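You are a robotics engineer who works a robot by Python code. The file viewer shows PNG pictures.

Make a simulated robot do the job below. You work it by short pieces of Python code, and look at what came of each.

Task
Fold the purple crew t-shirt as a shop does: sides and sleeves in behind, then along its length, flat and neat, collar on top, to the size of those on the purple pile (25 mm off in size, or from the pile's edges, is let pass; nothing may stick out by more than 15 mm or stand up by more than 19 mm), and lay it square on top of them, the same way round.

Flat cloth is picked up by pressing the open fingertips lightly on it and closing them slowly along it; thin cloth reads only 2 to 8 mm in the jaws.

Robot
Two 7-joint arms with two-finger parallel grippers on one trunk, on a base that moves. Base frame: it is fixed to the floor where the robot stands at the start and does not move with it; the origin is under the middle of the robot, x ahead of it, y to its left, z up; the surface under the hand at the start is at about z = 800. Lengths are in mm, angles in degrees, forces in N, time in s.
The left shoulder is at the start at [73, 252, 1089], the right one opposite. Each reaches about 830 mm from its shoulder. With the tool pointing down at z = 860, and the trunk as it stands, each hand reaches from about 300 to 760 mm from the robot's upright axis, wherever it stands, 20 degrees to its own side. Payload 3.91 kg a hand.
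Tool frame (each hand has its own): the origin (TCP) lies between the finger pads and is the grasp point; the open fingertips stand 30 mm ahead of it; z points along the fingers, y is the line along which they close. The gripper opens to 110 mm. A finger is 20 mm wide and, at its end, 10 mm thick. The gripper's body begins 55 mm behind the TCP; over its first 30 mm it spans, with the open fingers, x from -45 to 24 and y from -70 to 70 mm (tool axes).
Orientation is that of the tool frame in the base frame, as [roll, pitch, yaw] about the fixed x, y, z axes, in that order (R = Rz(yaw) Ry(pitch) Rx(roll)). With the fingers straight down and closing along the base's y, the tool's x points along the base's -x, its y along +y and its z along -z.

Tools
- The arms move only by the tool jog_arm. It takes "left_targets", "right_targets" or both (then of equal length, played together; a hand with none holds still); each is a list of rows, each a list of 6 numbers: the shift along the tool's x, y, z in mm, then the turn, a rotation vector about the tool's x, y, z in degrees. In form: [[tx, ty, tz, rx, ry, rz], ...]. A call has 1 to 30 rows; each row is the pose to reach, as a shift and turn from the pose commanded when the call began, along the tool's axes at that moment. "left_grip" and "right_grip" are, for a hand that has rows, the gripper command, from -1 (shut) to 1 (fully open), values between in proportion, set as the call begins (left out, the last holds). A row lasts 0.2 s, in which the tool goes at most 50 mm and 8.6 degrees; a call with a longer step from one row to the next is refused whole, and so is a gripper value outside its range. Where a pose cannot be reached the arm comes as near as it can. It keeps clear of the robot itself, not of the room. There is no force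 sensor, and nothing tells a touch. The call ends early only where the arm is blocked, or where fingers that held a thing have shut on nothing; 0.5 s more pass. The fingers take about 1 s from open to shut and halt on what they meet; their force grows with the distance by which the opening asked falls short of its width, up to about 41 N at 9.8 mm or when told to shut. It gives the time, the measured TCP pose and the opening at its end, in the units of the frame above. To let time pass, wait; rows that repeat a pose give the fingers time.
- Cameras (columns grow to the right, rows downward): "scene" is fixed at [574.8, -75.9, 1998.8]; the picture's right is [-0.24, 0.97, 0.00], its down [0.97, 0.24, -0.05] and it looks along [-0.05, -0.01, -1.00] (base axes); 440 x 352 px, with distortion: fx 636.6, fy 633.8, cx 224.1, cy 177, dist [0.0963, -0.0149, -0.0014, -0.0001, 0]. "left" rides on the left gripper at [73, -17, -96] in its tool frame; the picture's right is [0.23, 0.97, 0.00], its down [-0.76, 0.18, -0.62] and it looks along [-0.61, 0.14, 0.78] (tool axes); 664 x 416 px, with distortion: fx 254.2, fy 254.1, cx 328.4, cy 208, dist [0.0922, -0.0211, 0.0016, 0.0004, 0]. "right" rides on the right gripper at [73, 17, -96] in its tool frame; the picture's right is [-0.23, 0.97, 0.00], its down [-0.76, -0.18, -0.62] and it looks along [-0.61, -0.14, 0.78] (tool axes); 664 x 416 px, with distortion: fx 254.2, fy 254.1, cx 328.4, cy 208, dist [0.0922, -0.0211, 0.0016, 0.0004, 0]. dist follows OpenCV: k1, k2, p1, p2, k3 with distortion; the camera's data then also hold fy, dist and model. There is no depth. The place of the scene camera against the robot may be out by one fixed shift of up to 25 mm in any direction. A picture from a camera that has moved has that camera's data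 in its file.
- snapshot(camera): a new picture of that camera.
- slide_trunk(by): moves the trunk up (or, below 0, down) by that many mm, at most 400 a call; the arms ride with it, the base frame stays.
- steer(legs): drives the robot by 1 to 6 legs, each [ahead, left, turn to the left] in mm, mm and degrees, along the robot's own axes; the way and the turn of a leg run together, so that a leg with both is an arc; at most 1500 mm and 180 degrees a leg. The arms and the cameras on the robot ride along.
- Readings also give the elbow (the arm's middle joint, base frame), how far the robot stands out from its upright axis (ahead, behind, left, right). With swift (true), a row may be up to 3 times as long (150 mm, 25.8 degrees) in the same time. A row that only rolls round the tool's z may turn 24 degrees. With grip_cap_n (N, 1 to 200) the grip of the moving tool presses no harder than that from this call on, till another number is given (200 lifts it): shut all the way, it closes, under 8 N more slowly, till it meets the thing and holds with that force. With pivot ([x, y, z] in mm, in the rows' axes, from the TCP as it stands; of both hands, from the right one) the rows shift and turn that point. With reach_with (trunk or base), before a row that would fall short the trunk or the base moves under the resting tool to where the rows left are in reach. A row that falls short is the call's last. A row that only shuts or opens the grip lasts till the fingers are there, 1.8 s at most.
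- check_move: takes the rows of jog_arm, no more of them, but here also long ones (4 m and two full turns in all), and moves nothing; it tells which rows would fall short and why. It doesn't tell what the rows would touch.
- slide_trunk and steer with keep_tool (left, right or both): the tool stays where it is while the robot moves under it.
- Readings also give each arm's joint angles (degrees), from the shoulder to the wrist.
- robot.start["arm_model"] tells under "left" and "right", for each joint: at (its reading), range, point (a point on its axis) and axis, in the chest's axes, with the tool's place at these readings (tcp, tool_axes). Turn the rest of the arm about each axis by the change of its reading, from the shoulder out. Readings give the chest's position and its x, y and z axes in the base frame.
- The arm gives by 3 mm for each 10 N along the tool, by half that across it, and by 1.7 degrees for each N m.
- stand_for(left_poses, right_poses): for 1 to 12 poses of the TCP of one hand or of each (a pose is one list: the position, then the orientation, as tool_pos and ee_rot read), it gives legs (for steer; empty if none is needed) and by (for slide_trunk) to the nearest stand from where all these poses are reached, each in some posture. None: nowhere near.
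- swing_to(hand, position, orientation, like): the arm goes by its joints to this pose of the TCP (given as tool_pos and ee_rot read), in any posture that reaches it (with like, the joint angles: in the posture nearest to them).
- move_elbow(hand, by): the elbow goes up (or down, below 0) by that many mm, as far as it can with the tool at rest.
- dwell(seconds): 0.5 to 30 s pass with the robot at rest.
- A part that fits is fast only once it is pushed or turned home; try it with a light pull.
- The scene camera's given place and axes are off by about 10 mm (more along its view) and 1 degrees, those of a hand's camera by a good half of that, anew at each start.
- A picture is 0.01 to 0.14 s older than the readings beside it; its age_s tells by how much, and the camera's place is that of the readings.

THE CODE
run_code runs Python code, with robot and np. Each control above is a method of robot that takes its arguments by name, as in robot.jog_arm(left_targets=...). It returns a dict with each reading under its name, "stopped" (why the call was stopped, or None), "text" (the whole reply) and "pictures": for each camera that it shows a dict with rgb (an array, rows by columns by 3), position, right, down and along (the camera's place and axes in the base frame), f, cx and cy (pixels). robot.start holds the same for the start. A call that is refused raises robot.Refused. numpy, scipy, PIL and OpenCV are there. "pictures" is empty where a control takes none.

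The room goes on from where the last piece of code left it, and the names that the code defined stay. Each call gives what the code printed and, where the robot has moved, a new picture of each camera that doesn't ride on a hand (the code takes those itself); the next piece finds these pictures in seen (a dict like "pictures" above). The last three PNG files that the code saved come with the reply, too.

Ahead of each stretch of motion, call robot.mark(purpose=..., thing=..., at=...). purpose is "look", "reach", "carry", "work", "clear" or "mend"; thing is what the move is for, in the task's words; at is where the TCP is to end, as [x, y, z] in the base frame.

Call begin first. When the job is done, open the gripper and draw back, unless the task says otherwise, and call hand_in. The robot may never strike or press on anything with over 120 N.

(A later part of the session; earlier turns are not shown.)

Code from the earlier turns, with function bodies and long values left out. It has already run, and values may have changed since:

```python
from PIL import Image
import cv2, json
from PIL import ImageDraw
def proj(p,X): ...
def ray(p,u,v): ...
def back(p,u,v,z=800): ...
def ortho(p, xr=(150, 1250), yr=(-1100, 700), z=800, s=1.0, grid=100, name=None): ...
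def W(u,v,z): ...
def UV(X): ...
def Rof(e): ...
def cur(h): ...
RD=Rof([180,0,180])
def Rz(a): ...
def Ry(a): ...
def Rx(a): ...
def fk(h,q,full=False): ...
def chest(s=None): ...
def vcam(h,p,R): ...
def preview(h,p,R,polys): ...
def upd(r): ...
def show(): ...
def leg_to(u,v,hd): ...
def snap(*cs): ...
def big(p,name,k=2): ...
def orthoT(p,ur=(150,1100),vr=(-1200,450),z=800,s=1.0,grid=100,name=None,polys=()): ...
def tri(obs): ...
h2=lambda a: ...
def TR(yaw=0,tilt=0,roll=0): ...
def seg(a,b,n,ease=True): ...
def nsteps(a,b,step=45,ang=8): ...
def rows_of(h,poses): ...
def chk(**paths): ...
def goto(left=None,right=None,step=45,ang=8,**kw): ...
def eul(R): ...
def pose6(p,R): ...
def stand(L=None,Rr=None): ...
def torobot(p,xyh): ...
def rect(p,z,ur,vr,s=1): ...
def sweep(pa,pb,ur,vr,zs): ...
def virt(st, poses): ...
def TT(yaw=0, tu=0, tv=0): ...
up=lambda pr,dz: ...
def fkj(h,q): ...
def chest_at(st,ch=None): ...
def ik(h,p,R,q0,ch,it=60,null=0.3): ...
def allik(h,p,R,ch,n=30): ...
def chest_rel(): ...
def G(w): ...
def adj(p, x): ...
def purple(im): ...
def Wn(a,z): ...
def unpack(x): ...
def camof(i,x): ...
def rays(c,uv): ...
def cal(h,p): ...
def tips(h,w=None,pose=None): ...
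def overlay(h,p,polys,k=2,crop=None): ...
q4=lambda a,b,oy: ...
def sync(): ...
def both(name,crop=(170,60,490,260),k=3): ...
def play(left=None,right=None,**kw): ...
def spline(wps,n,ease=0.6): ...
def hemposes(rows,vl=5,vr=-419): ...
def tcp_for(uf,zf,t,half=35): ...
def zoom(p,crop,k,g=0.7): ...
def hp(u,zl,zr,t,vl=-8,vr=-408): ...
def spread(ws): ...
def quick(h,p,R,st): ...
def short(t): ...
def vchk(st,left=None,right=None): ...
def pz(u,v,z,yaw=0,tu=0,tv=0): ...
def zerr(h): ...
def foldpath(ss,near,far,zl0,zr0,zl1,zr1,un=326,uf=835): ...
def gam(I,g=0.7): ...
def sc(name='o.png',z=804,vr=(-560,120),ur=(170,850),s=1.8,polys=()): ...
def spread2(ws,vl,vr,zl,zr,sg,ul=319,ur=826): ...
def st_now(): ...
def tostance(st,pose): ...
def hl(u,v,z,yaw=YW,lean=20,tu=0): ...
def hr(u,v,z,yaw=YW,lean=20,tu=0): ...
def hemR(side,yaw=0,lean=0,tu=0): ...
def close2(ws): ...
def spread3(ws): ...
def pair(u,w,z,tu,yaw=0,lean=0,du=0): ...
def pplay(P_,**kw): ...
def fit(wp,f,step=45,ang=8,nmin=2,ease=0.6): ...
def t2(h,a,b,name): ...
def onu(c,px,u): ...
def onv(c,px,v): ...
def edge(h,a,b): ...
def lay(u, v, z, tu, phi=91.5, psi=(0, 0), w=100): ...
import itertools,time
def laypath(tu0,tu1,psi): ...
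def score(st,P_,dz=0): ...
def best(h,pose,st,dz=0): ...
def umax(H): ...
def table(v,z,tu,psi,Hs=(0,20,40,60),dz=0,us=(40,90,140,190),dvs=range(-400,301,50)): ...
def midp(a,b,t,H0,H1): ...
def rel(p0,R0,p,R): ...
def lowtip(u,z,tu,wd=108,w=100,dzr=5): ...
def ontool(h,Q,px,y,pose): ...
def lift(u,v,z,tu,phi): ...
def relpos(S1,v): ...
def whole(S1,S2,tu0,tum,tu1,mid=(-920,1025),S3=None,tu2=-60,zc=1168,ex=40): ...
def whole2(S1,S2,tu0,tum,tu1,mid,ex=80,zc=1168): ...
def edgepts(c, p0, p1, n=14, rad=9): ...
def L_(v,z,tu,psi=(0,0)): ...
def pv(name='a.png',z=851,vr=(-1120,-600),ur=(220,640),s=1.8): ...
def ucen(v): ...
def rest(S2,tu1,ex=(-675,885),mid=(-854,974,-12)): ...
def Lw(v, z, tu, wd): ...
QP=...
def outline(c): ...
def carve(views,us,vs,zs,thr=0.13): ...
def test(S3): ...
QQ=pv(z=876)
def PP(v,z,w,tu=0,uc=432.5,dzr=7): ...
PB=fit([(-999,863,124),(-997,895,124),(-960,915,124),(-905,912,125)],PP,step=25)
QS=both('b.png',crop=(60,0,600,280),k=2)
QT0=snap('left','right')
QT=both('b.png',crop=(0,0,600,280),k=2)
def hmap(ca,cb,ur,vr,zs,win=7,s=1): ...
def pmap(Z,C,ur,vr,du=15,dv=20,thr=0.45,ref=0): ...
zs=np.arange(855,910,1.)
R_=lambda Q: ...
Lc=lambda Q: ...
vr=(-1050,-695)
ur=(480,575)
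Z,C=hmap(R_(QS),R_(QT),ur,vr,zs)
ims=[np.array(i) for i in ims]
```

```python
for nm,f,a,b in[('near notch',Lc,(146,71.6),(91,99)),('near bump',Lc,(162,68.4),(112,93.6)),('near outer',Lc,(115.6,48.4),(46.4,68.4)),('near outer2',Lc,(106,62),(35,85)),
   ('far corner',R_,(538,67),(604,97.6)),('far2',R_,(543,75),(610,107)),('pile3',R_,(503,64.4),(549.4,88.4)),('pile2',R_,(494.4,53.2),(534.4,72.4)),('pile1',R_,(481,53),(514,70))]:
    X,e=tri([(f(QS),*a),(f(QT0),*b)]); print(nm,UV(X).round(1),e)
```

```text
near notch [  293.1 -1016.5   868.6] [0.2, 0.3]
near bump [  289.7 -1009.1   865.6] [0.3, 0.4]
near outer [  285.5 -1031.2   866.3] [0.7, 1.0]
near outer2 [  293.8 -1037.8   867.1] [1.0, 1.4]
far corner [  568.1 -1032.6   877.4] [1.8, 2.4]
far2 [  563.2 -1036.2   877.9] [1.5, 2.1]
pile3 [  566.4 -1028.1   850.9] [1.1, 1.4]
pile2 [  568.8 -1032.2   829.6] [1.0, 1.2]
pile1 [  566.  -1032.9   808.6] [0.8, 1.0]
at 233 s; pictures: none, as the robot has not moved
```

```python
def costvol(pairs,ur,vr,zs,win=5,s=1.0):
    def prep(c,z):
        im=np.array(orthoT(c,ur=ur,vr=vr,z=z,s=s,grid=0)).astype(np.float32)
        m=cv2.GaussianBlur(im,(0,0),1); m=((m[...,0]-m[...,1])>3)&(m[...,2]-m[...,1]>3)
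        m=cv2.morphologyEx(m.astype(np.float32),cv2.MORPH_CLOSE,np.ones((9,9))); m=cv2.erode(m,np.ones((5,5)))
        a=np.log(im.mean(2)+5); g=lambda x,k:cv2.GaussianBlur(x,(0,0),k)
        a=g(a*m,1.0)/(g(m,1.0)+1e-3)-g(a*m,5)/(g(m,5)+1e-3)
        return np.clip(a,-.08,.08),m
    C=[];Wt=[]
    for z in zs:
        cache={}; c=0;w=0
        for p,q in pairs:
            for k in(p,q):
                if id(k) not in cache: cache[id(k)]=prep(k,z)
            a,ma=cache[id(p)]; b,mb=cache[id(q)]; m=ma*mb; g=lambda x:cv2.GaussianBlur(x,(0,0),win)
            gm=g(m); c=c+np.where(gm>.3,gm*g(a*b*m)/np.sqrt(g(a*a*m)*g(b*b*m)+1e-9),0); w=w+np.where(gm>.3,gm,0)
        C.append(c/(w+.5))
    return np.array(C)
def sgm(C,P1=0.04,P2=0.25):
    D=-C.transpose(1,2,0).astype(np.float32); T=np.zeros_like(D)
    for ax in(0,1):
        for sg in(1,-1):
            d=np.moveaxis(D,ax,0)[::sg]; L=np.empty_like(d); L[0]=d[0]
            for i in range(1,len(d)):
                p=L[i-1]; m=p.min(-1,keepdims=True); q=np.minimum(p,m+P2*8)
                q[:,1:]=np.minimum(q[:,1:],p[:,:-1]+P1*8); q[:,:-1]=np.minimum(q[:,:-1],p[:,1:]+P1*8)
                L[i]=d[i]+q-m
            T+=np.moveaxis(L[::sg],0,ax)
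    return T.argmin(-1)
def showmap(Z,ur,vr,name,lo=860,hi=900,k=2.6):
    im=cv2.applyColorMap(np.clip((Z-lo)/(hi-lo)*255,0,255).astype(np.uint8),cv2.COLORMAP_JET)[...,::-1]
    I=Image.fromarray(im).resize((int(Z.shape[1]*k),int(Z.shape[0]*k))); D=ImageDraw.Draw(I)
    for i in range(8,Z.shape[0],18):
        for j in range(8,Z.shape[1],20): D.text((j*k-8,i*k-5),'%d'%Z[i,j],fill=(0,0,0))
    for x in range(300,600,50): D.text((0,(ur[1]-x)*k-5),str(x),fill=(255,255,255))
    for y in range(-1050,-650,50): D.text(((vr[1]-y)*k-10,0),str(y),fill=(255,255,255))
    I.save(name)
zs=np.arange(855,906,1.); ur=(290,575); vr=(-1050,-685)
Pl,Pr,Ql,Qr=Lc(QP),R_(QP),Lc(QQ),R_(QQ)
C=costvol([(Pl,Pr),(Ql,Qr),(Pl,Qr),(Ql,Pr),(Pr,Qr),(Pl,Ql)],ur,vr,zs)
Z=zs[sgm(C)]; showmap(Z,ur,vr,'a.png')
```

```text
at 233 s; pictures: a.png
```

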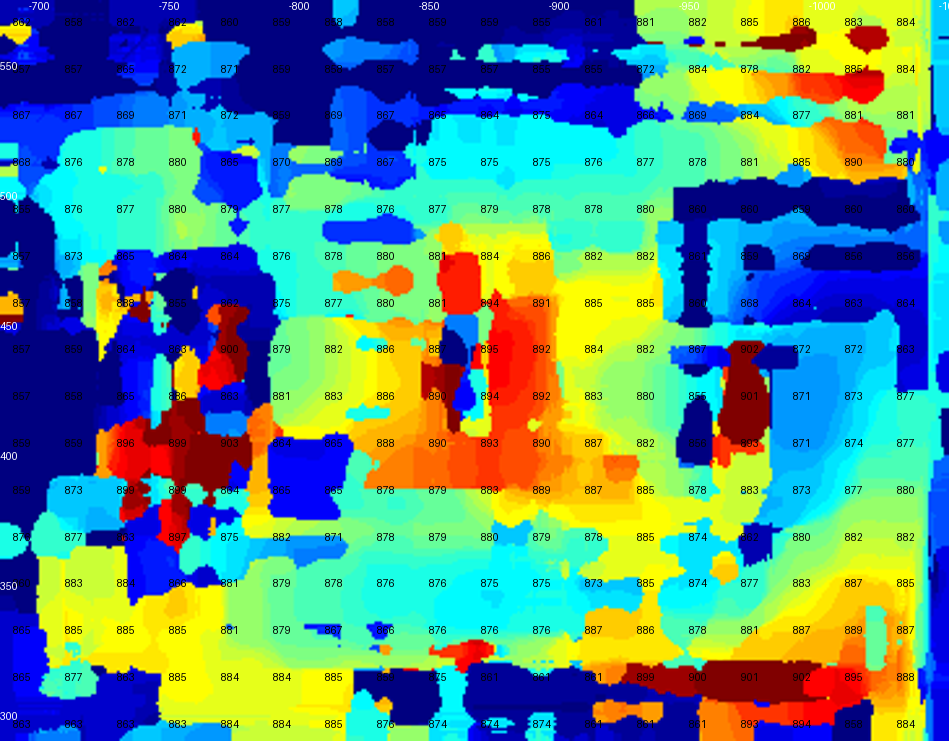

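```python
robot.mark(purpose='work',thing='shoulders of the purple t-shirt',at=[float(x) for x in PP(-785,864,114)[0][0]])
pplay(fit([(-805,910,127),(-789,892,117),(-785,864,114)],PP,step=18,ease=0.9))
pplay(fit([(-785,864,114),(-783,892,113),(-760,906,104)],PP,step=22))
def SH2(ul,ur,zl,zr,vl=-713,vr=-717): 
    R=PP(0,0,100); return (W(ul,vl,zl+30),R[0][1]),(W(ur,vr,zr+30),R[1][1])
PB=fit([(328.5,536.5,906,913,-761,-759),(343,524,903,910,-720,-722),(346,522,885,892,-713,-717)],SH2,step=14,nmin=4)
pplay(PB,left_grip=G(3),right_grip=G(3))
QU=both('b.png',crop=(170,60,490,260),k=3)
```

```text
left at [ 318.8 -785.8  896.3] err [0.2 0.2 2.3] 0.2 w 39.8
right at [ 546.8 -783.6  902.9] err [0.3 0.4 1.9] 0.2 w 40.1
left at [ 328.6 -760.8  936.4] err [0.1 0.1 0.4] 0.2 w 39.8
right at [ 537.1 -758.7  943.6] err [0.6 0.3 0.6] 0.1 w 40.5
left at [ 346.4 -712.3  914.9] err [ 0.4  0.7 -0.1] 0.1 w 3.4
right at [ 522.6 -717.4  922.9] err [ 0.6 -0.4  0.9] 0.0 w 2.4
at 237 s; pictures: scene, b.png
```

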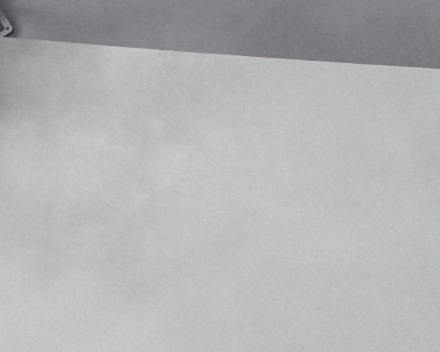

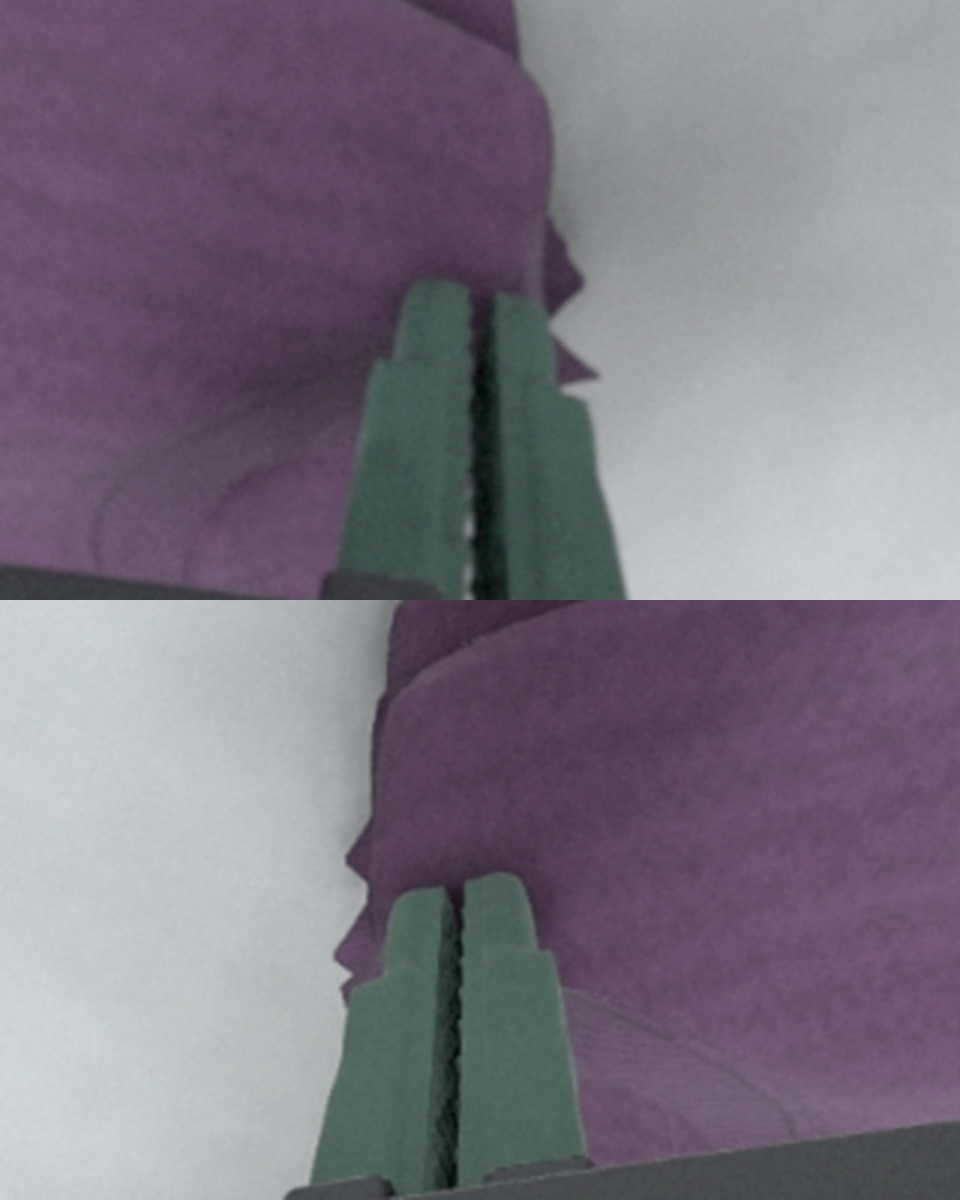

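```python
robot.mark(purpose='work',thing='shoulders of the purple t-shirt',at=[float(x) for x in SH2(346,522,861,868,-717,-720)[0][0]])
pplay(fit([(346,522,885,892,-713,-717),(346,522,861.5,868.5,-717,-720)],SH2,step=14,ease=0.9))
QV=both('b.png',crop=(170,60,490,260),k=3)
```

```text
left at [ 346.5 -716.4  892. ] err [0.5 0.6 0.5] 0.1 w 3.4
right at [ 522.3 -719.7  899.5] err [0.3 0.3 1. ] 0.0 w 2.4
at 238 s; pictures: scene, b.png
```

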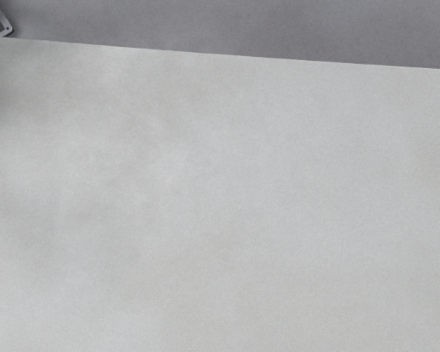

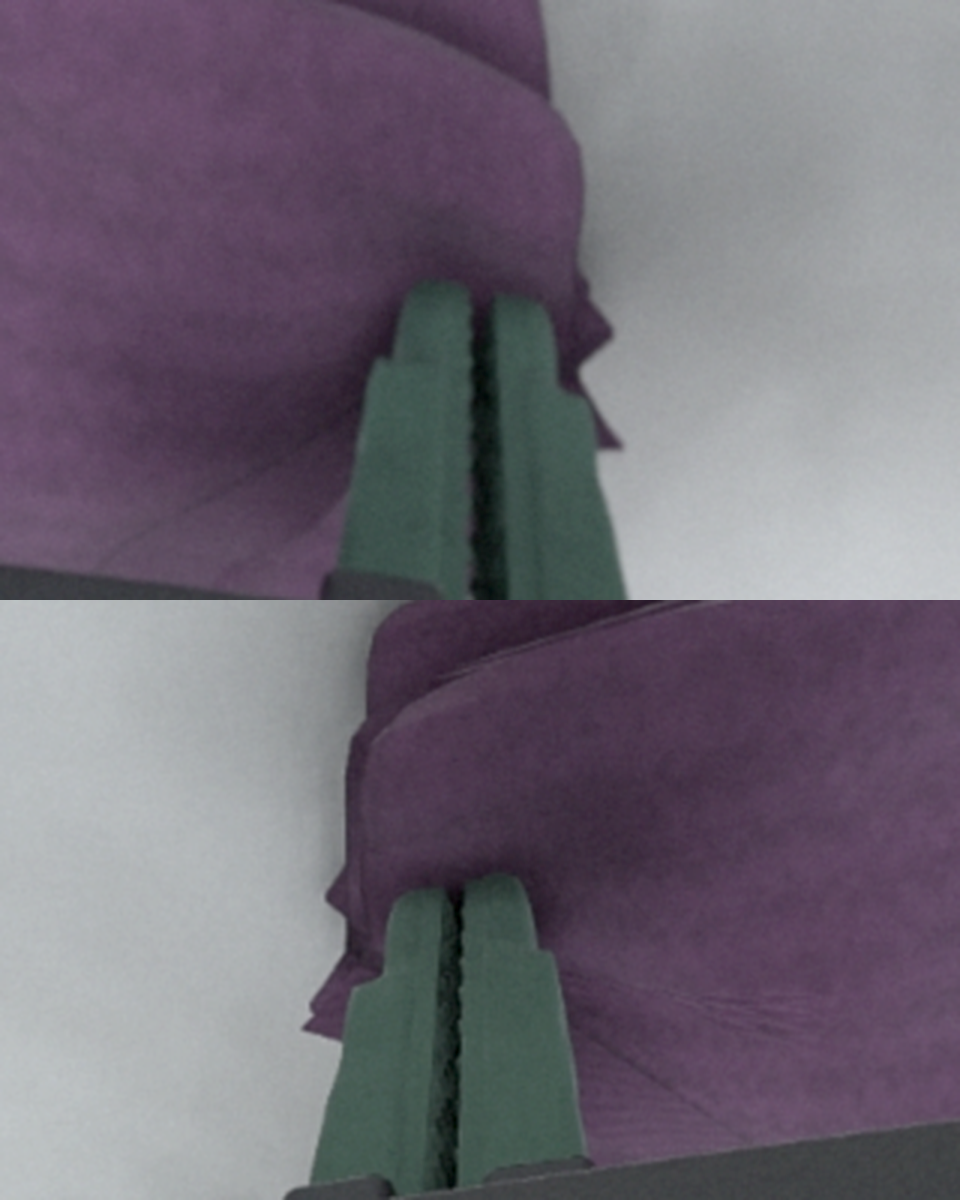

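```python
pplay([SH2(346,522,858.5,866,-717,-720),SH2(342,524,858.5,866,-717,-720),SH2(336,527,858.5,866,-717,-720),SH2(331,529,858.5,866,-717,-720)])
QW=both('b.png',crop=(170,60,490,260),k=3)
```

```text
left at [ 331.4 -716.9  889.8] err [0.4 0.1 1.3] 0.3 w 3.4
right at [ 527.7 -719.3  898.2] err [-1.3  0.7  2.2] 0.2 w 2.4
at 240 s; pictures: scene, b.png
```

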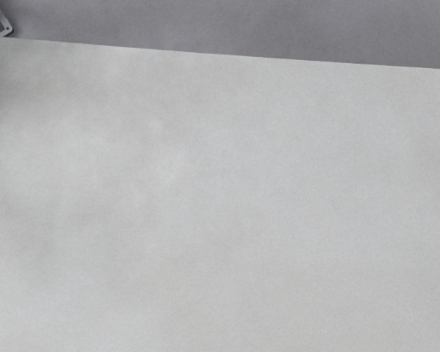

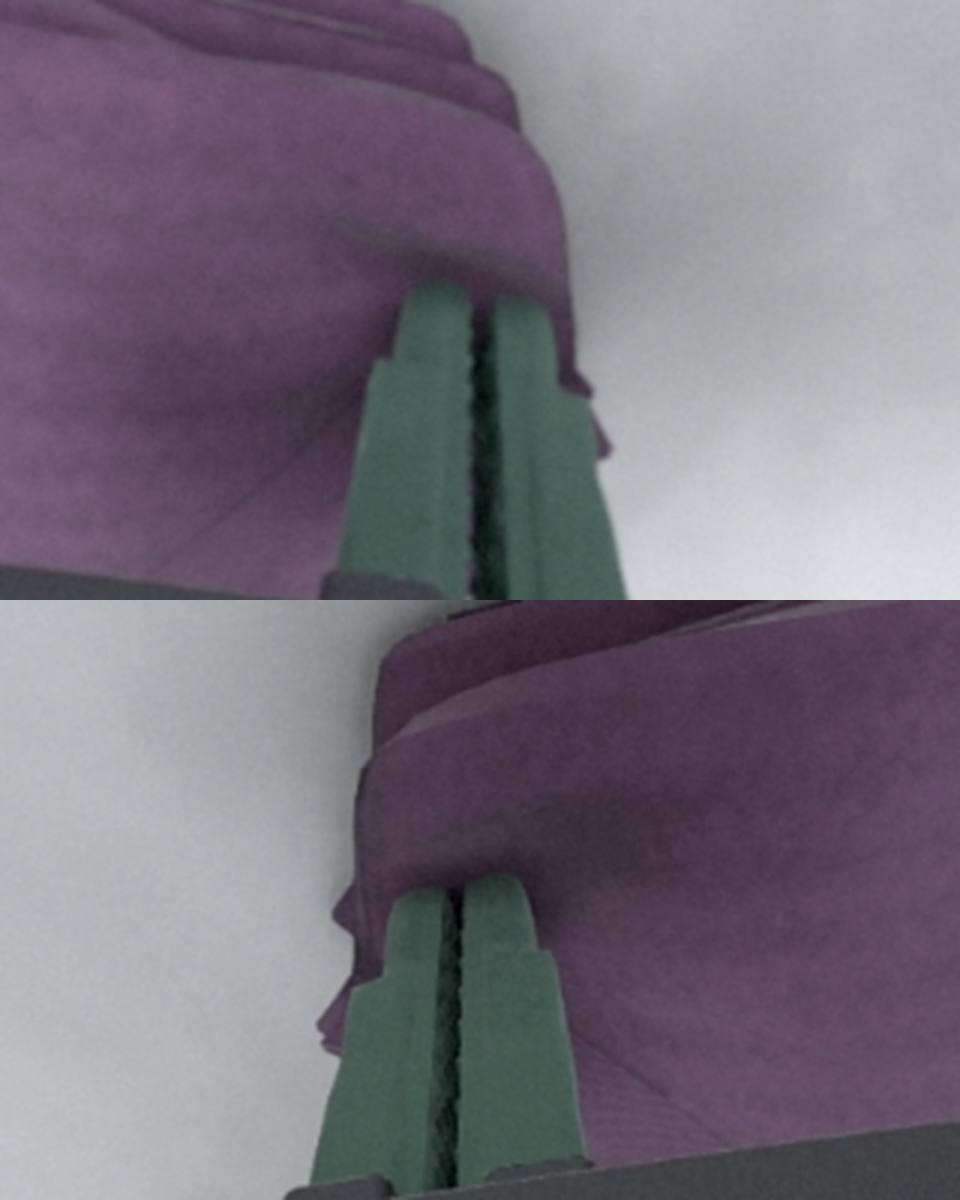

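```python
wp=[(331,529,858.5,866,-717,-720),(331,530,893,903,-719,-722),(360,565,930,975,-790,-790),(402,590,925,1030,-878,-850)]
PB=fit(wp,SH2,step=30)
t=chk(left=[p[0] for p in PB],right=[p[1] for p in PB]); print(t,len(PB))
if t.startswith('every'):
    robot.mark(purpose='work',thing='middle of the purple t-shirt',at=[float(x) for x in SH2(402,590,867,1030,-878,-850)[0][0]])
    pplay(PB[:2])
    pplay(PB[2:],left_grip=G(40),right_grip=1)
    QX=both('b.png',crop=(0,0,664,300),k=2)
```

```text
every row is in reach 12
left at [ 330.9 -718.1  914.4] err [-0.1 -0.1 -0.3] 0.2 w 3.4
right at [ 529.7 -720.9  922.4] err [ 0.2  0.2 -0.1] 0.0 w 2.4
left at [ 402.4 -878.7  955.2] err [ 0.4 -0.7  0.2] 0.2 w 40.5
right at [ 590.3 -850.2 1060.1] err [ 0.3 -0.2  0.1] 0.2 w 110.2
at 243 s; pictures: scene, b.png
```

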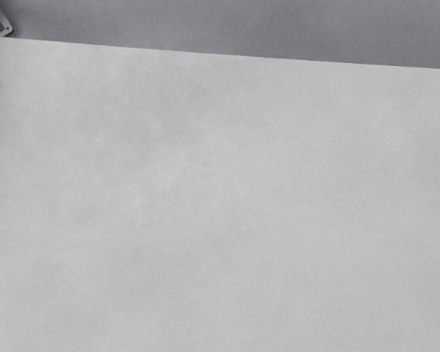

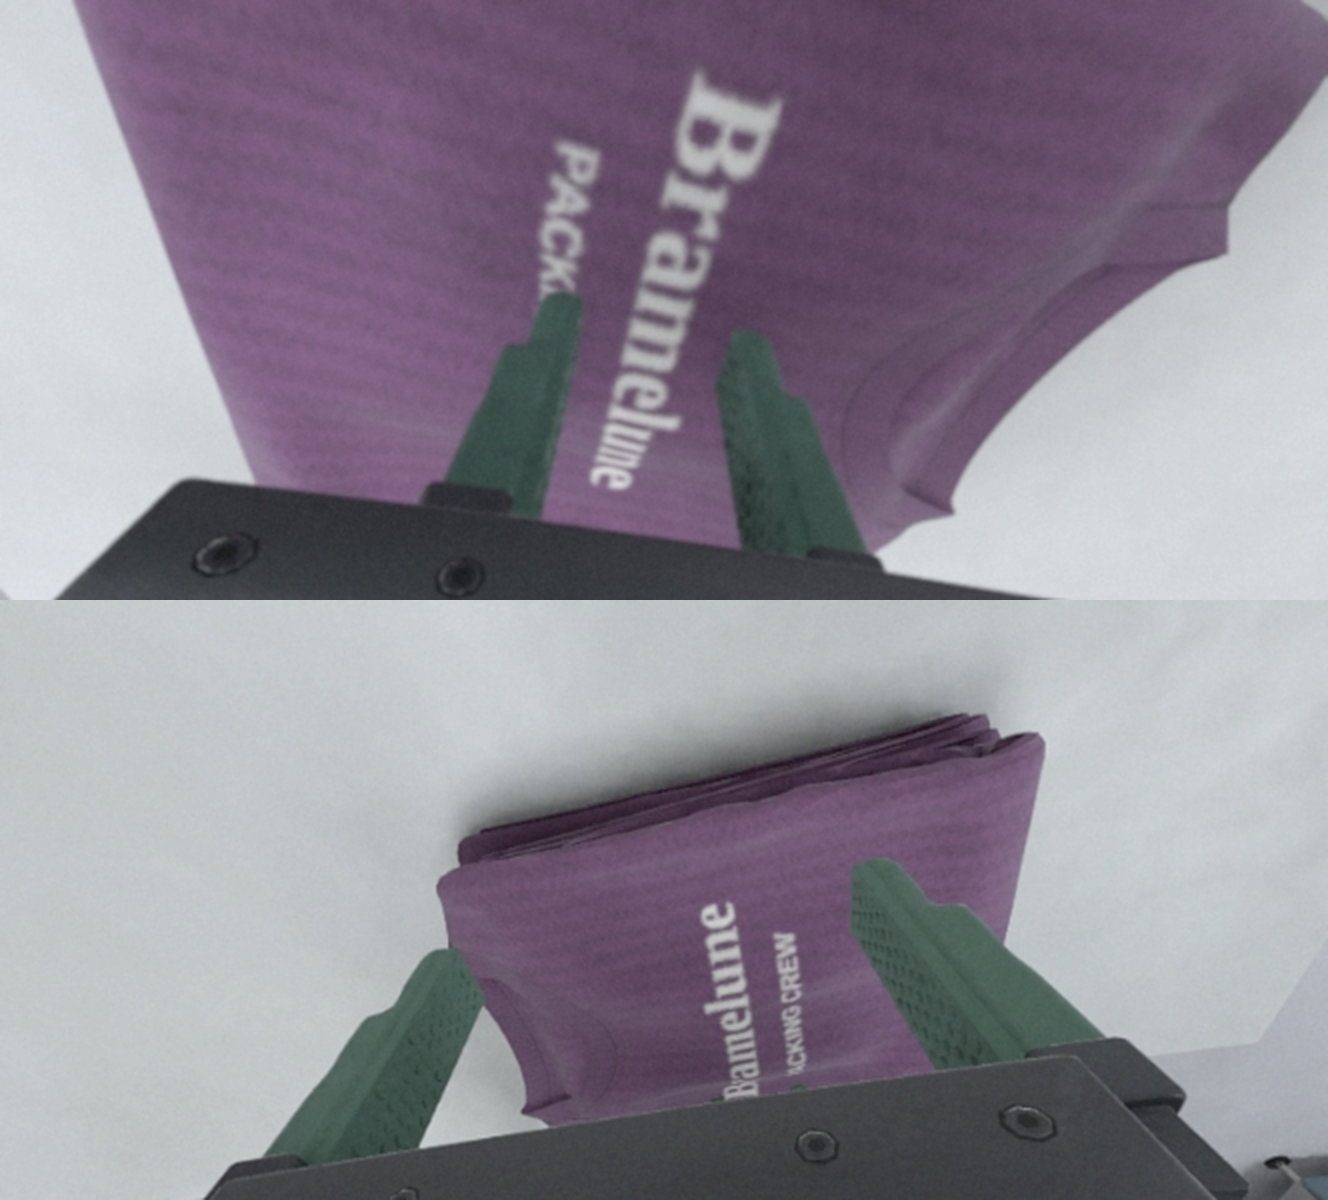

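```python
RL=PP(0,0,100)[0][1]
def LP(u,v,z): return (W(u,v,z+30),RL)
def lp(wp,**kw): return play(left=[p[0] for p in fit(wp,lambda *a:(LP(*a),LP(*a)),step=kw.pop('step',20),ease=0.8)],**kw)
lp([(402,-878,925),(401,-878,867)])
lp([(401,-878,867),(403,-878,895),(416,-878,905),(429,-878,895),(430,-878,867)])
lp([(430,-878,867),(432,-878,895),(445,-878,905),(458,-878,895),(459,-878,867)])
lp([(459,-878,867),(457,-878,897),(432,-878,925),(402,-878,925)][:3])
QY=both('b.png',crop=(0,0,664,300),k=2)
```

```text
left at [ 401.7 -877.6  897.8] err [0.7 0.4 0.8] 0.2 w 40.5
left at [ 430.4 -878.1  898.2] err [ 0.4 -0.1  1.2] 0.1 w 40.5
left at [ 459.4 -877.8  897.6] err [0.4 0.2 0.6] 0.1 w 40.5
left at [ 432.2 -877.6  955. ] err [0.2 0.4 0. ] 0.2 w 40.5
at 249 s; pictures: scene, b.png
```

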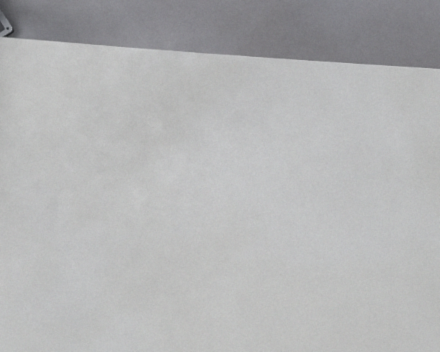

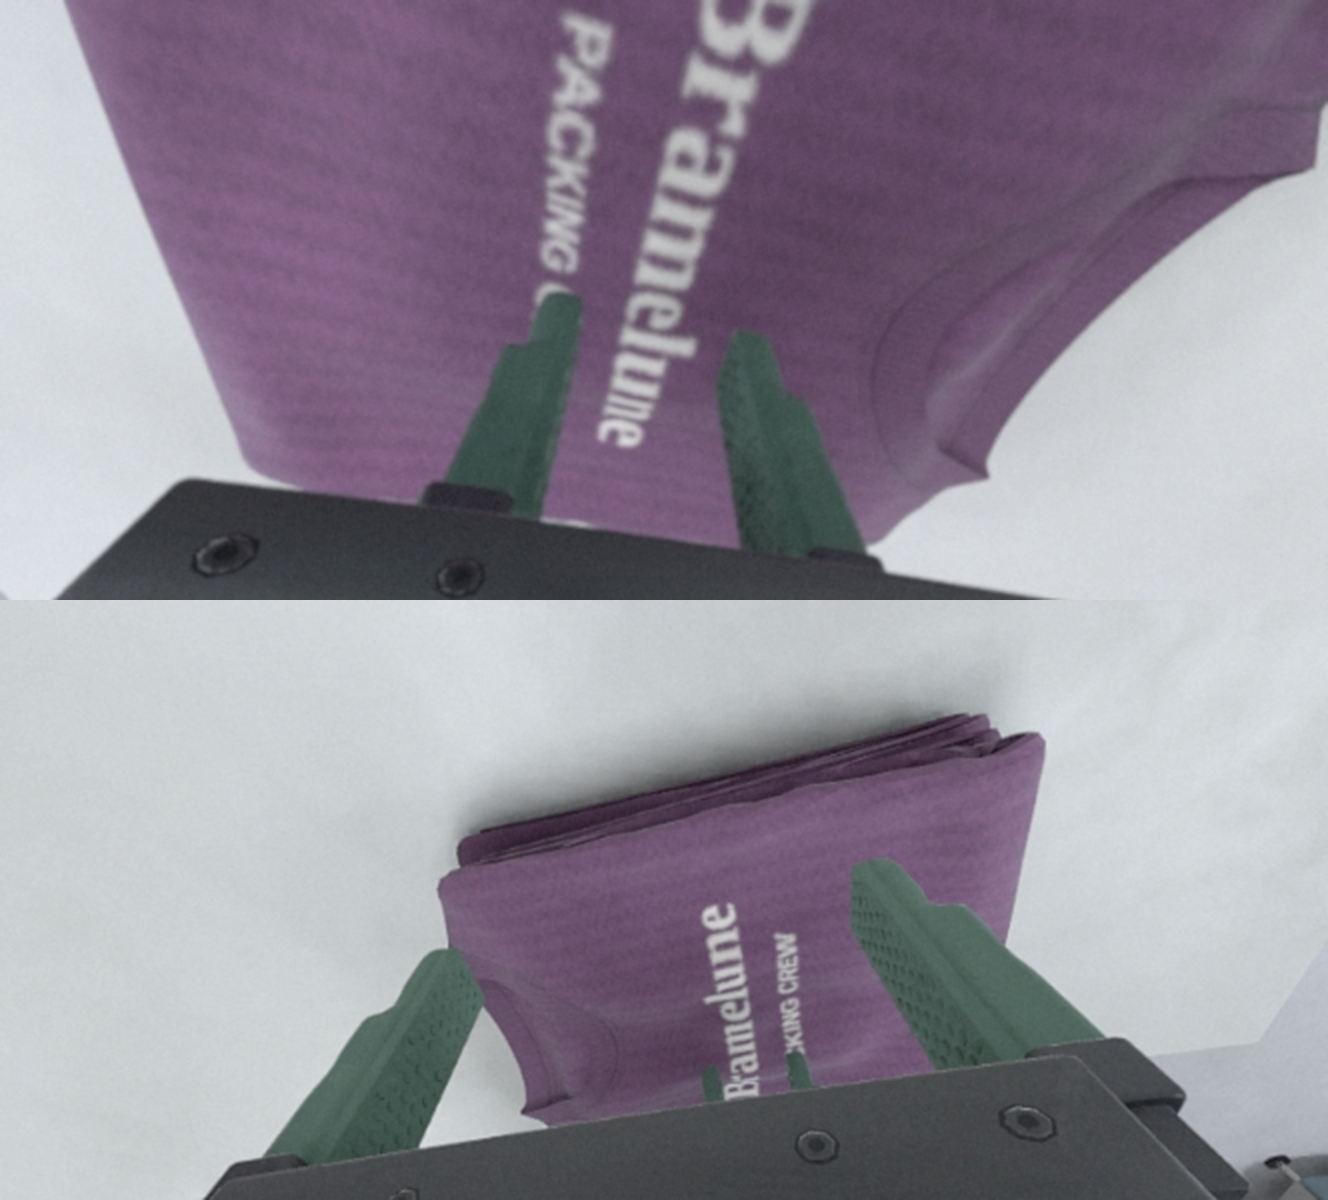

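```python
zs=np.arange(858,903,1.); ur=(330,560); vr=(-1050,-685)
for nm,Q in[('a.png',QX),('c.png',QY)]:
    C=costvol([(Lc(Q),R_(Q))],ur,vr,zs,win=6)
    Z=zs[sgm(C,P1=0.03,P2=0.4)]; showmap(Z,ur,vr,nm)
```

```text
at 249 s; pictures: a.png, c.png
```

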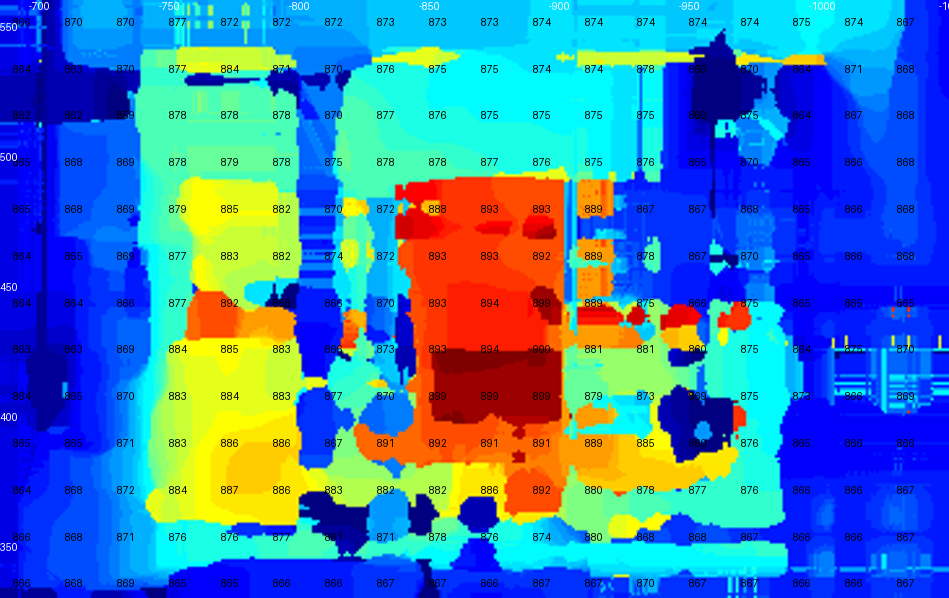

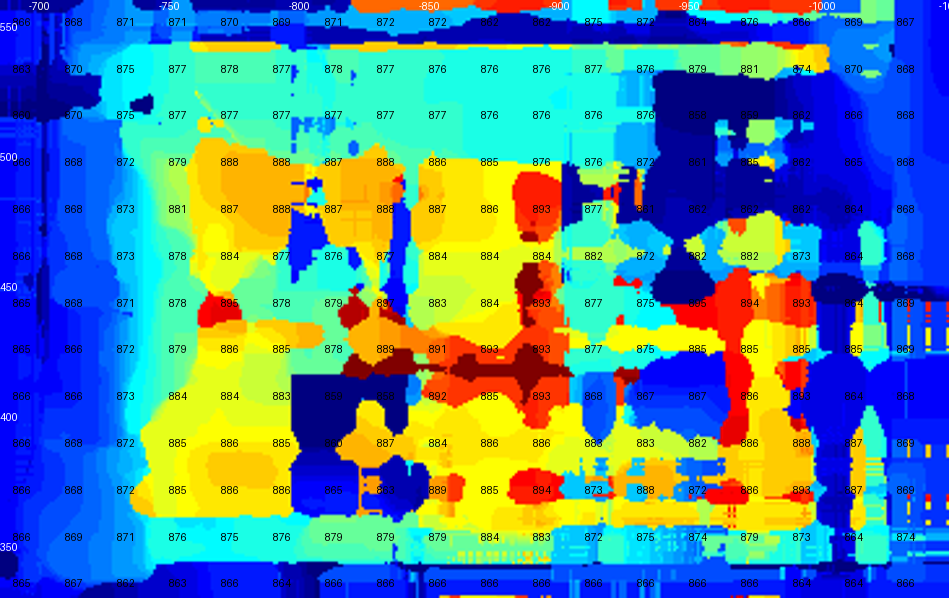

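```python
for ul,ur_ in[(382,490),(378,494),(374,498)]:
    wp=[(432,590,925,1030,-878,-850),(395,540,935,975,-830,-815),(ul,ur_,935,942,-790,-790)]
    PB=fit(wp,SH2,step=25)
    P2_=PB+[SH2(ul,ur_,864,871,-790,-790),SH2(ul,ur_,910,917,-880,-880),SH2(ul,ur_,864,871,-880,-880)]
    t=short(chk(left=[p[0] for p in P2_],right=[p[1] for p in P2_])); print(ul,ur_,t,len(PB))
    if t=='ok': break
if t=='ok':
    robot.mark(purpose='work',thing='chest of the purple t-shirt',at=[float(x) for x in SH2(ul,ur_,864,871,-790,-790)[0][0]])
    pplay(PB,left_grip=G(50),right_grip=G(50))
    QZ=both('b.png',crop=(0,0,664,300),k=2)
    vs_=[Lc(QY),R_(QY),Lc(QZ),R_(QZ)]
    zs=np.arange(858,903,1.); ur=(300,570); vr=(-1050,-685)
    C=costvol(list(itertools.combinations(vs_,2)),ur,vr,zs,win=6)
    Z=zs[sgm(C,P1=0.03,P2=0.4)]; showmap(Z,ur,vr,'a.png')
```

```text
382 490 ok 8
left at [ 381.7 -789.8  965.3] err [-0.3  0.2  0.3] 0.2 w 50.3
right at [ 490.2 -789.8  971.9] err [ 0.2  0.2 -0.1] 0.1 w 50.0
at 251 s; pictures: scene, b.png, a.png
```

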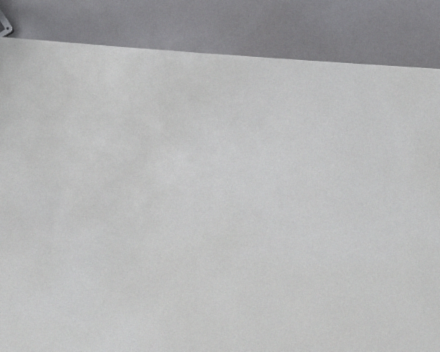

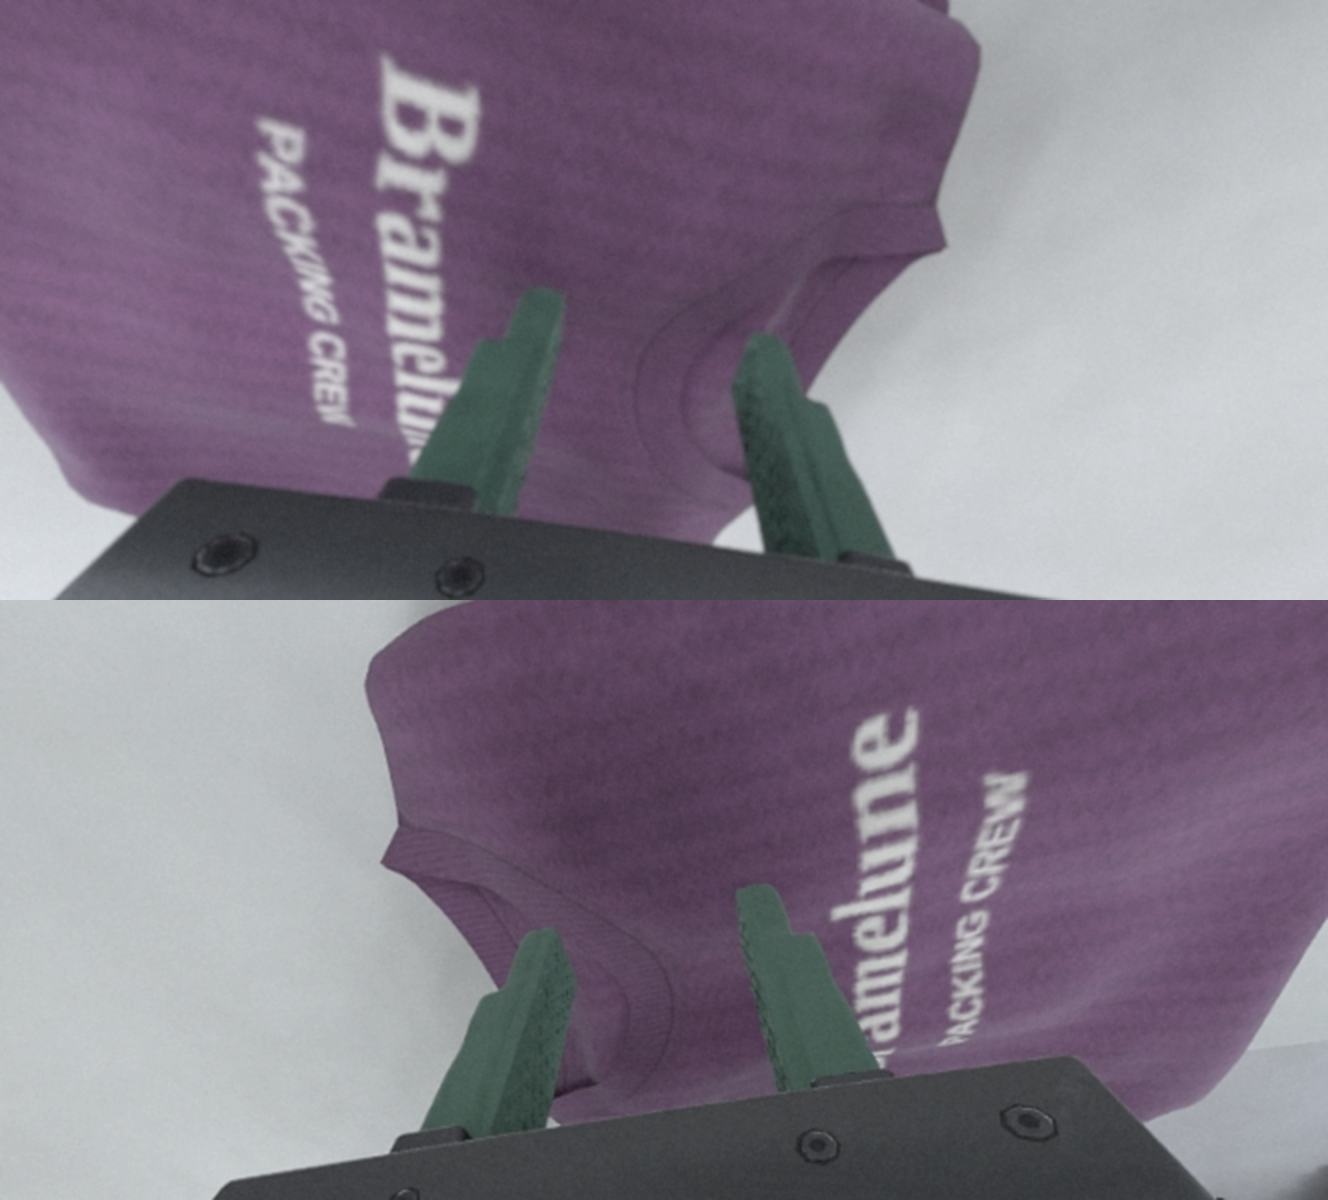

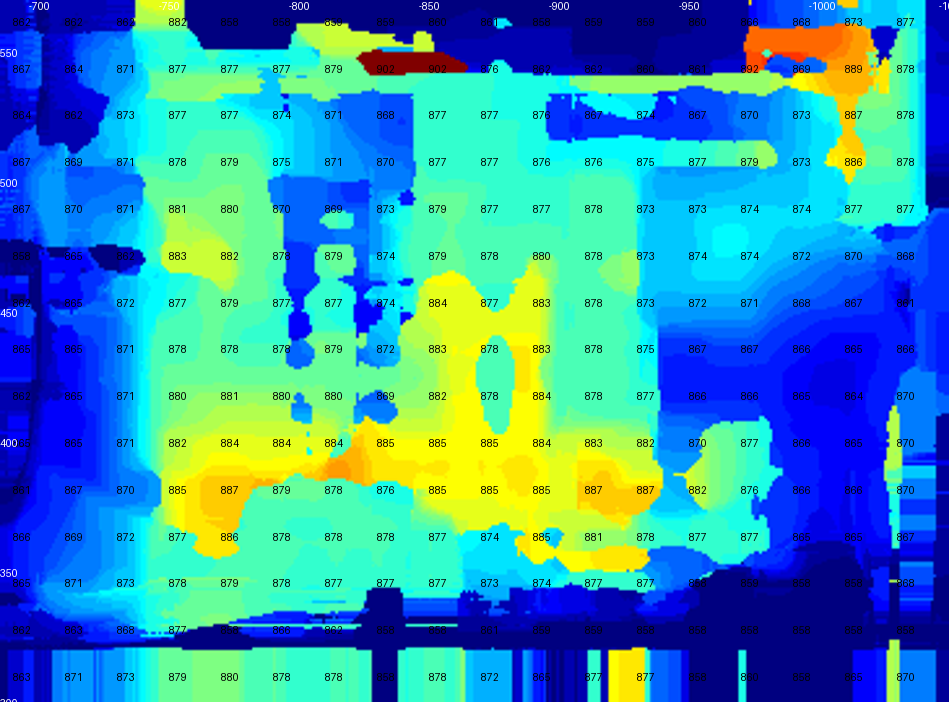

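```python
A1=(384,490,864,871,-794,-790); A2=(383,523,864,870,-896,-992)
PB1=fit([(382,490,935,942,-790,-790),A1],SH2,step=22,ease=0.9)
PB2=fit([A1,(384,491,897,904,-797,-794),(384,506,914,924,-845,-890),(383,522,897,904,-893,-988),A2],SH2,step=32,ease=0.7)
P_=PB1+PB2; t=short(chk(left=[p[0] for p in P_],right=[p[1] for p in P_])); print(t,len(PB1),len(PB2))
if t=='ok':
    robot.mark(purpose='work',thing='chest of the purple t-shirt',at=[float(x) for x in SH2(*A1)[0][0]])
    pplay(PB1)
    robot.mark(purpose='work',thing='chest and fold of the purple t-shirt',at=[float(x) for x in SH2(*A2)[0][0]])
    pplay(PB2)
    wp=[A2,(382,524,897,905,-899,-991),(360,545,930,965,-945,-965),(342,565,935,1020,-992,-930)]
    PB3=fit(wp,SH2,step=30); t=short(chk(left=[p[0] for p in PB3],right=[p[1] for p in PB3])); print(t)
    if t=='ok':
        robot.mark(purpose='work',thing='fold of the purple t-shirt',at=[float(x) for x in LP(342,-992,863)[0]])
        pplay(PB3)
        Q1=both('b.png',crop=(0,0,664,300),k=2)
```

```text
ok 5 15
left at [ 384.3 -793.8  895.6] err [0.3 0.2 1.6] 0.2 w 50.3
right at [ 489.8 -789.5  903.5] err [-0.2  0.5  2.5] 0.3 w 49.6
left at [ 383.3 -895.8  895.7] err [0.3 0.2 1.7] 0.3 w 50.3
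right at [ 522.9 -991.8  902.7] err [-0.1  0.2  2.7] 0.3 w 49.6
ok
left at [ 342.2 -991.7  964.9] err [ 0.2  0.3 -0.1] 0.1 w 50.3
right at [ 565.4 -929.9 1050.5] err [0.4 0.1 0.5] 0.2 w 50.0
at 258 s; pictures: scene, b.png
```

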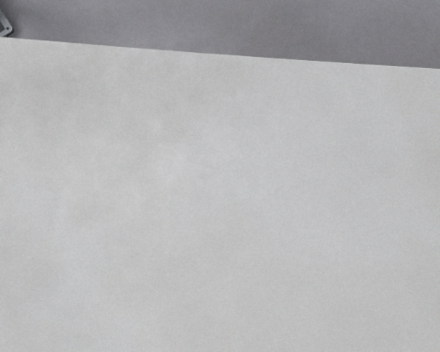

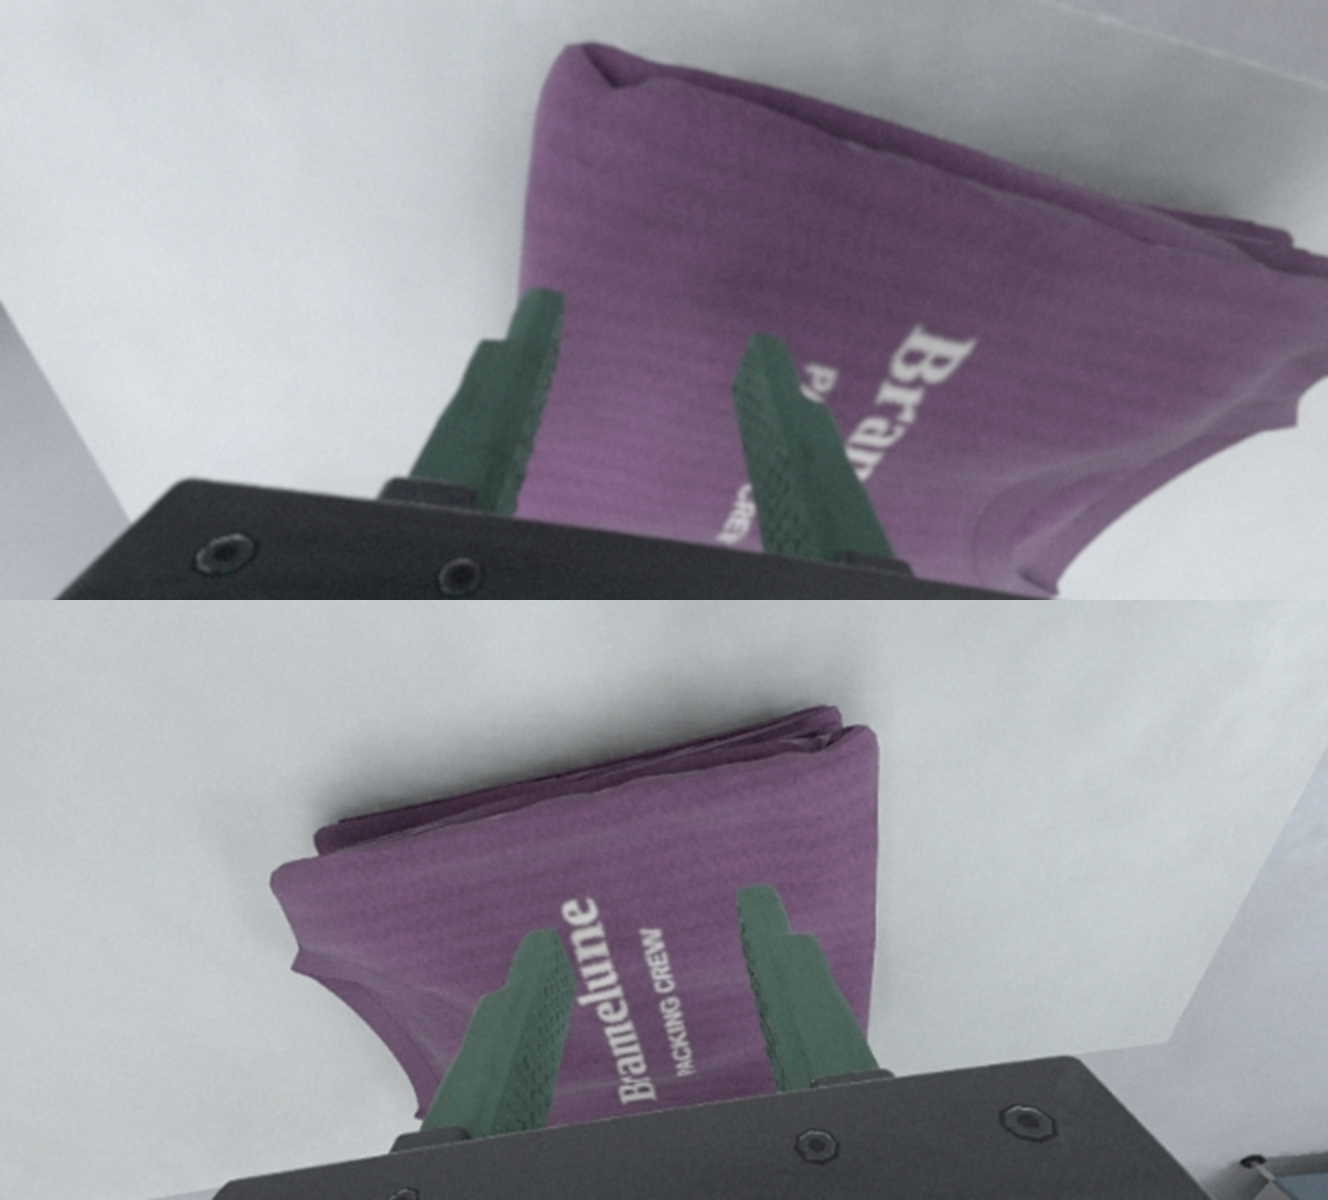

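```python
vs_=[Lc(Q1),Lc(QS),Lc(QT0),Lc(QT)]
zs=np.arange(855,900,1.); ur=(280,470); vr=(-1050,-685)
C=costvol(list(itertools.combinations(vs_,2)),ur,vr,zs,win=6)
Z=zs[sgm(C,P1=0.03,P2=0.4)]; showmap(Z,ur,vr,'a.png')
vs_=[R_(Q1),R_(QS),R_(QY),R_(QT)]; ur=(470,585)
C=costvol(list(itertools.combinations(vs_,2)),ur,vr,zs,win=6)
Z=zs[sgm(C,P1=0.03,P2=0.4)]; showmap(Z,ur,vr,'c.png')
```

```text
at 258 s; pictures: a.png, c.png
```

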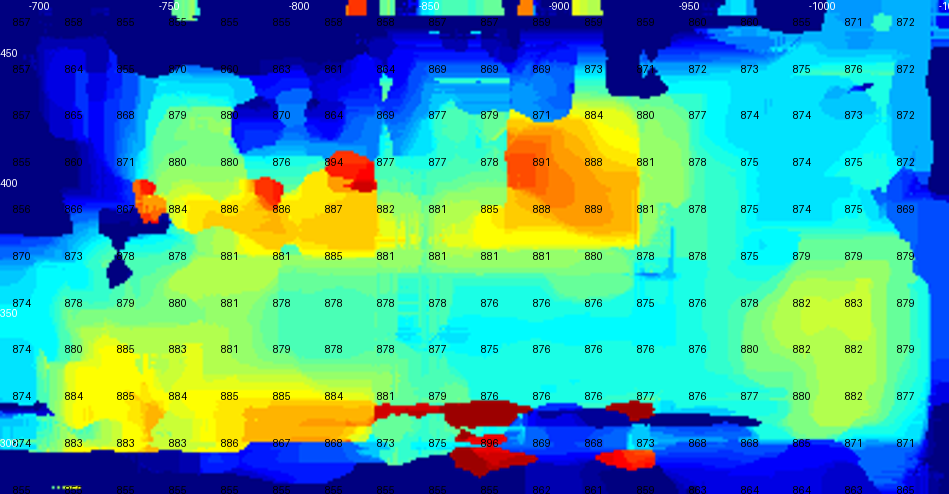

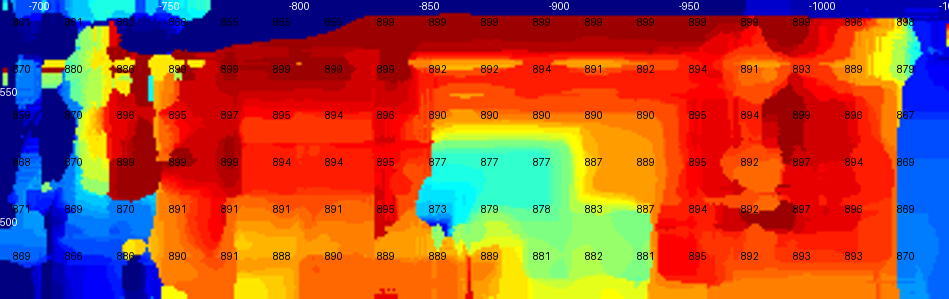

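```python
lp([(342,-992,935),(342,-991,863)],step=22)
def LF(u,v,z,tu,yaw=0):
    R=Rz(9.7+90.5+yaw)*Ry(-tu)*Rz(-90)*RD; return (W(u,v,z)-R.apply([0,0,30]),R)
def both_(u,v,z,tu,yaw,ur_,vr_,zr_,yr):
    R=Rz(yr)*PP(0,0,100)[1][1]; return LF(u,v,z,tu,yaw),(W(ur_,vr_,zr_+30),R)
for end in[(340,-640,897,-90,0),(340,-660,900,-85,0),(330,-640,900,-80,0)]:
    wp=[(342,-991,863,0,0,565,-930,1020,0),(342,-988,900,0,0,563,-935,1030,0),(340,-850,955,-30,0,540,-980,1060,-10),(340,-700,945,-62,0,510,-1020,1080,-20),end+(490,-1050,1090,-30)]
    PB=fit(wp,both_,step=40,ang=8)
    t=short(chk(left=[p[0] for p in PB],right=[p[1] for p in PB])); print(end,t,len(PB))
    p,R=PB[-1][0]; print(UV(p+R.apply([73,-17,-96])).round(),UV(R.apply([-.61,.14,.78])).round(2))
```

```text
left at [ 342.2 -991.   895.5] err [ 0.2 -0.   2.5] 0.2 w 50.3
(340, -640, 897, -90, 0) ok 18
[ 266. -515.  914.] [ 0.62 -0.77 -0.14]
(340, -660, 900, -85, 0) ok 17
[ 266. -537.  928.] [ 0.62 -0.76 -0.21]
(330, -640, 900, -80, 0) ok 18
[ 256. -520.  939.] [ 0.62 -0.74 -0.27]
at 260 s; pictures: scene
```

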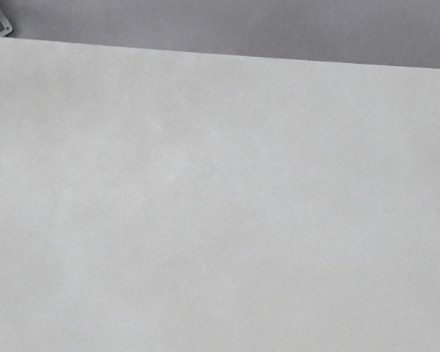

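```python
def LF(u,v,z,tu,yaw=0,roll=0):
    R=Rz(9.7+90.5+yaw)*Ry(-tu)*Rz(-90)*RD*Rz(roll); return (W(u,v,z)-R.apply([0,0,30]),R)
def both_(u,v,z,tu,yaw,roll,ur_,vr_,zr_,yr):
    R=Rz(yr)*PP(0,0,100)[1][1]; return LF(u,v,z,tu,yaw,roll),(W(ur_,vr_,zr_+30),R)
box=[[W(*x) for x in[(295,-712,880),(573,-712,880),(570,-1038,880),(297,-1038,880),(295,-712,880)]]]
for end in[(285,-640,888,-90,8,13),(285,-640,888,-90,8,-13)]:
    p,R=LF(*end); c=vcam('left',p,R); print(end,UV(c['position']).round(),proj(c,np.array(box[0])).round().tolist())
    print('lowest',min((p+R.apply([x,y,z]))[2] for x in(-45,24) for y in(-70,70) for z in(-55,-85)).round())
```

```text
(285, -640, 888, -90, 8, 13) [ 192. -526.  888.] [[338.0, 124.0], [333.0, 286.0], [332.0, 160.0], [334.0, 20.0], [338.0, 124.0]]
lowest 814.0
(285, -640, 888, -90, 8, -13) [ 200. -525.  920.] [[338.0, 129.0], [253.0, 277.0], [291.0, 153.0], [346.0, 27.0], [338.0, 129.0]]
lowest 810.0
at 260 s; pictures: none, as the robot has not moved
```

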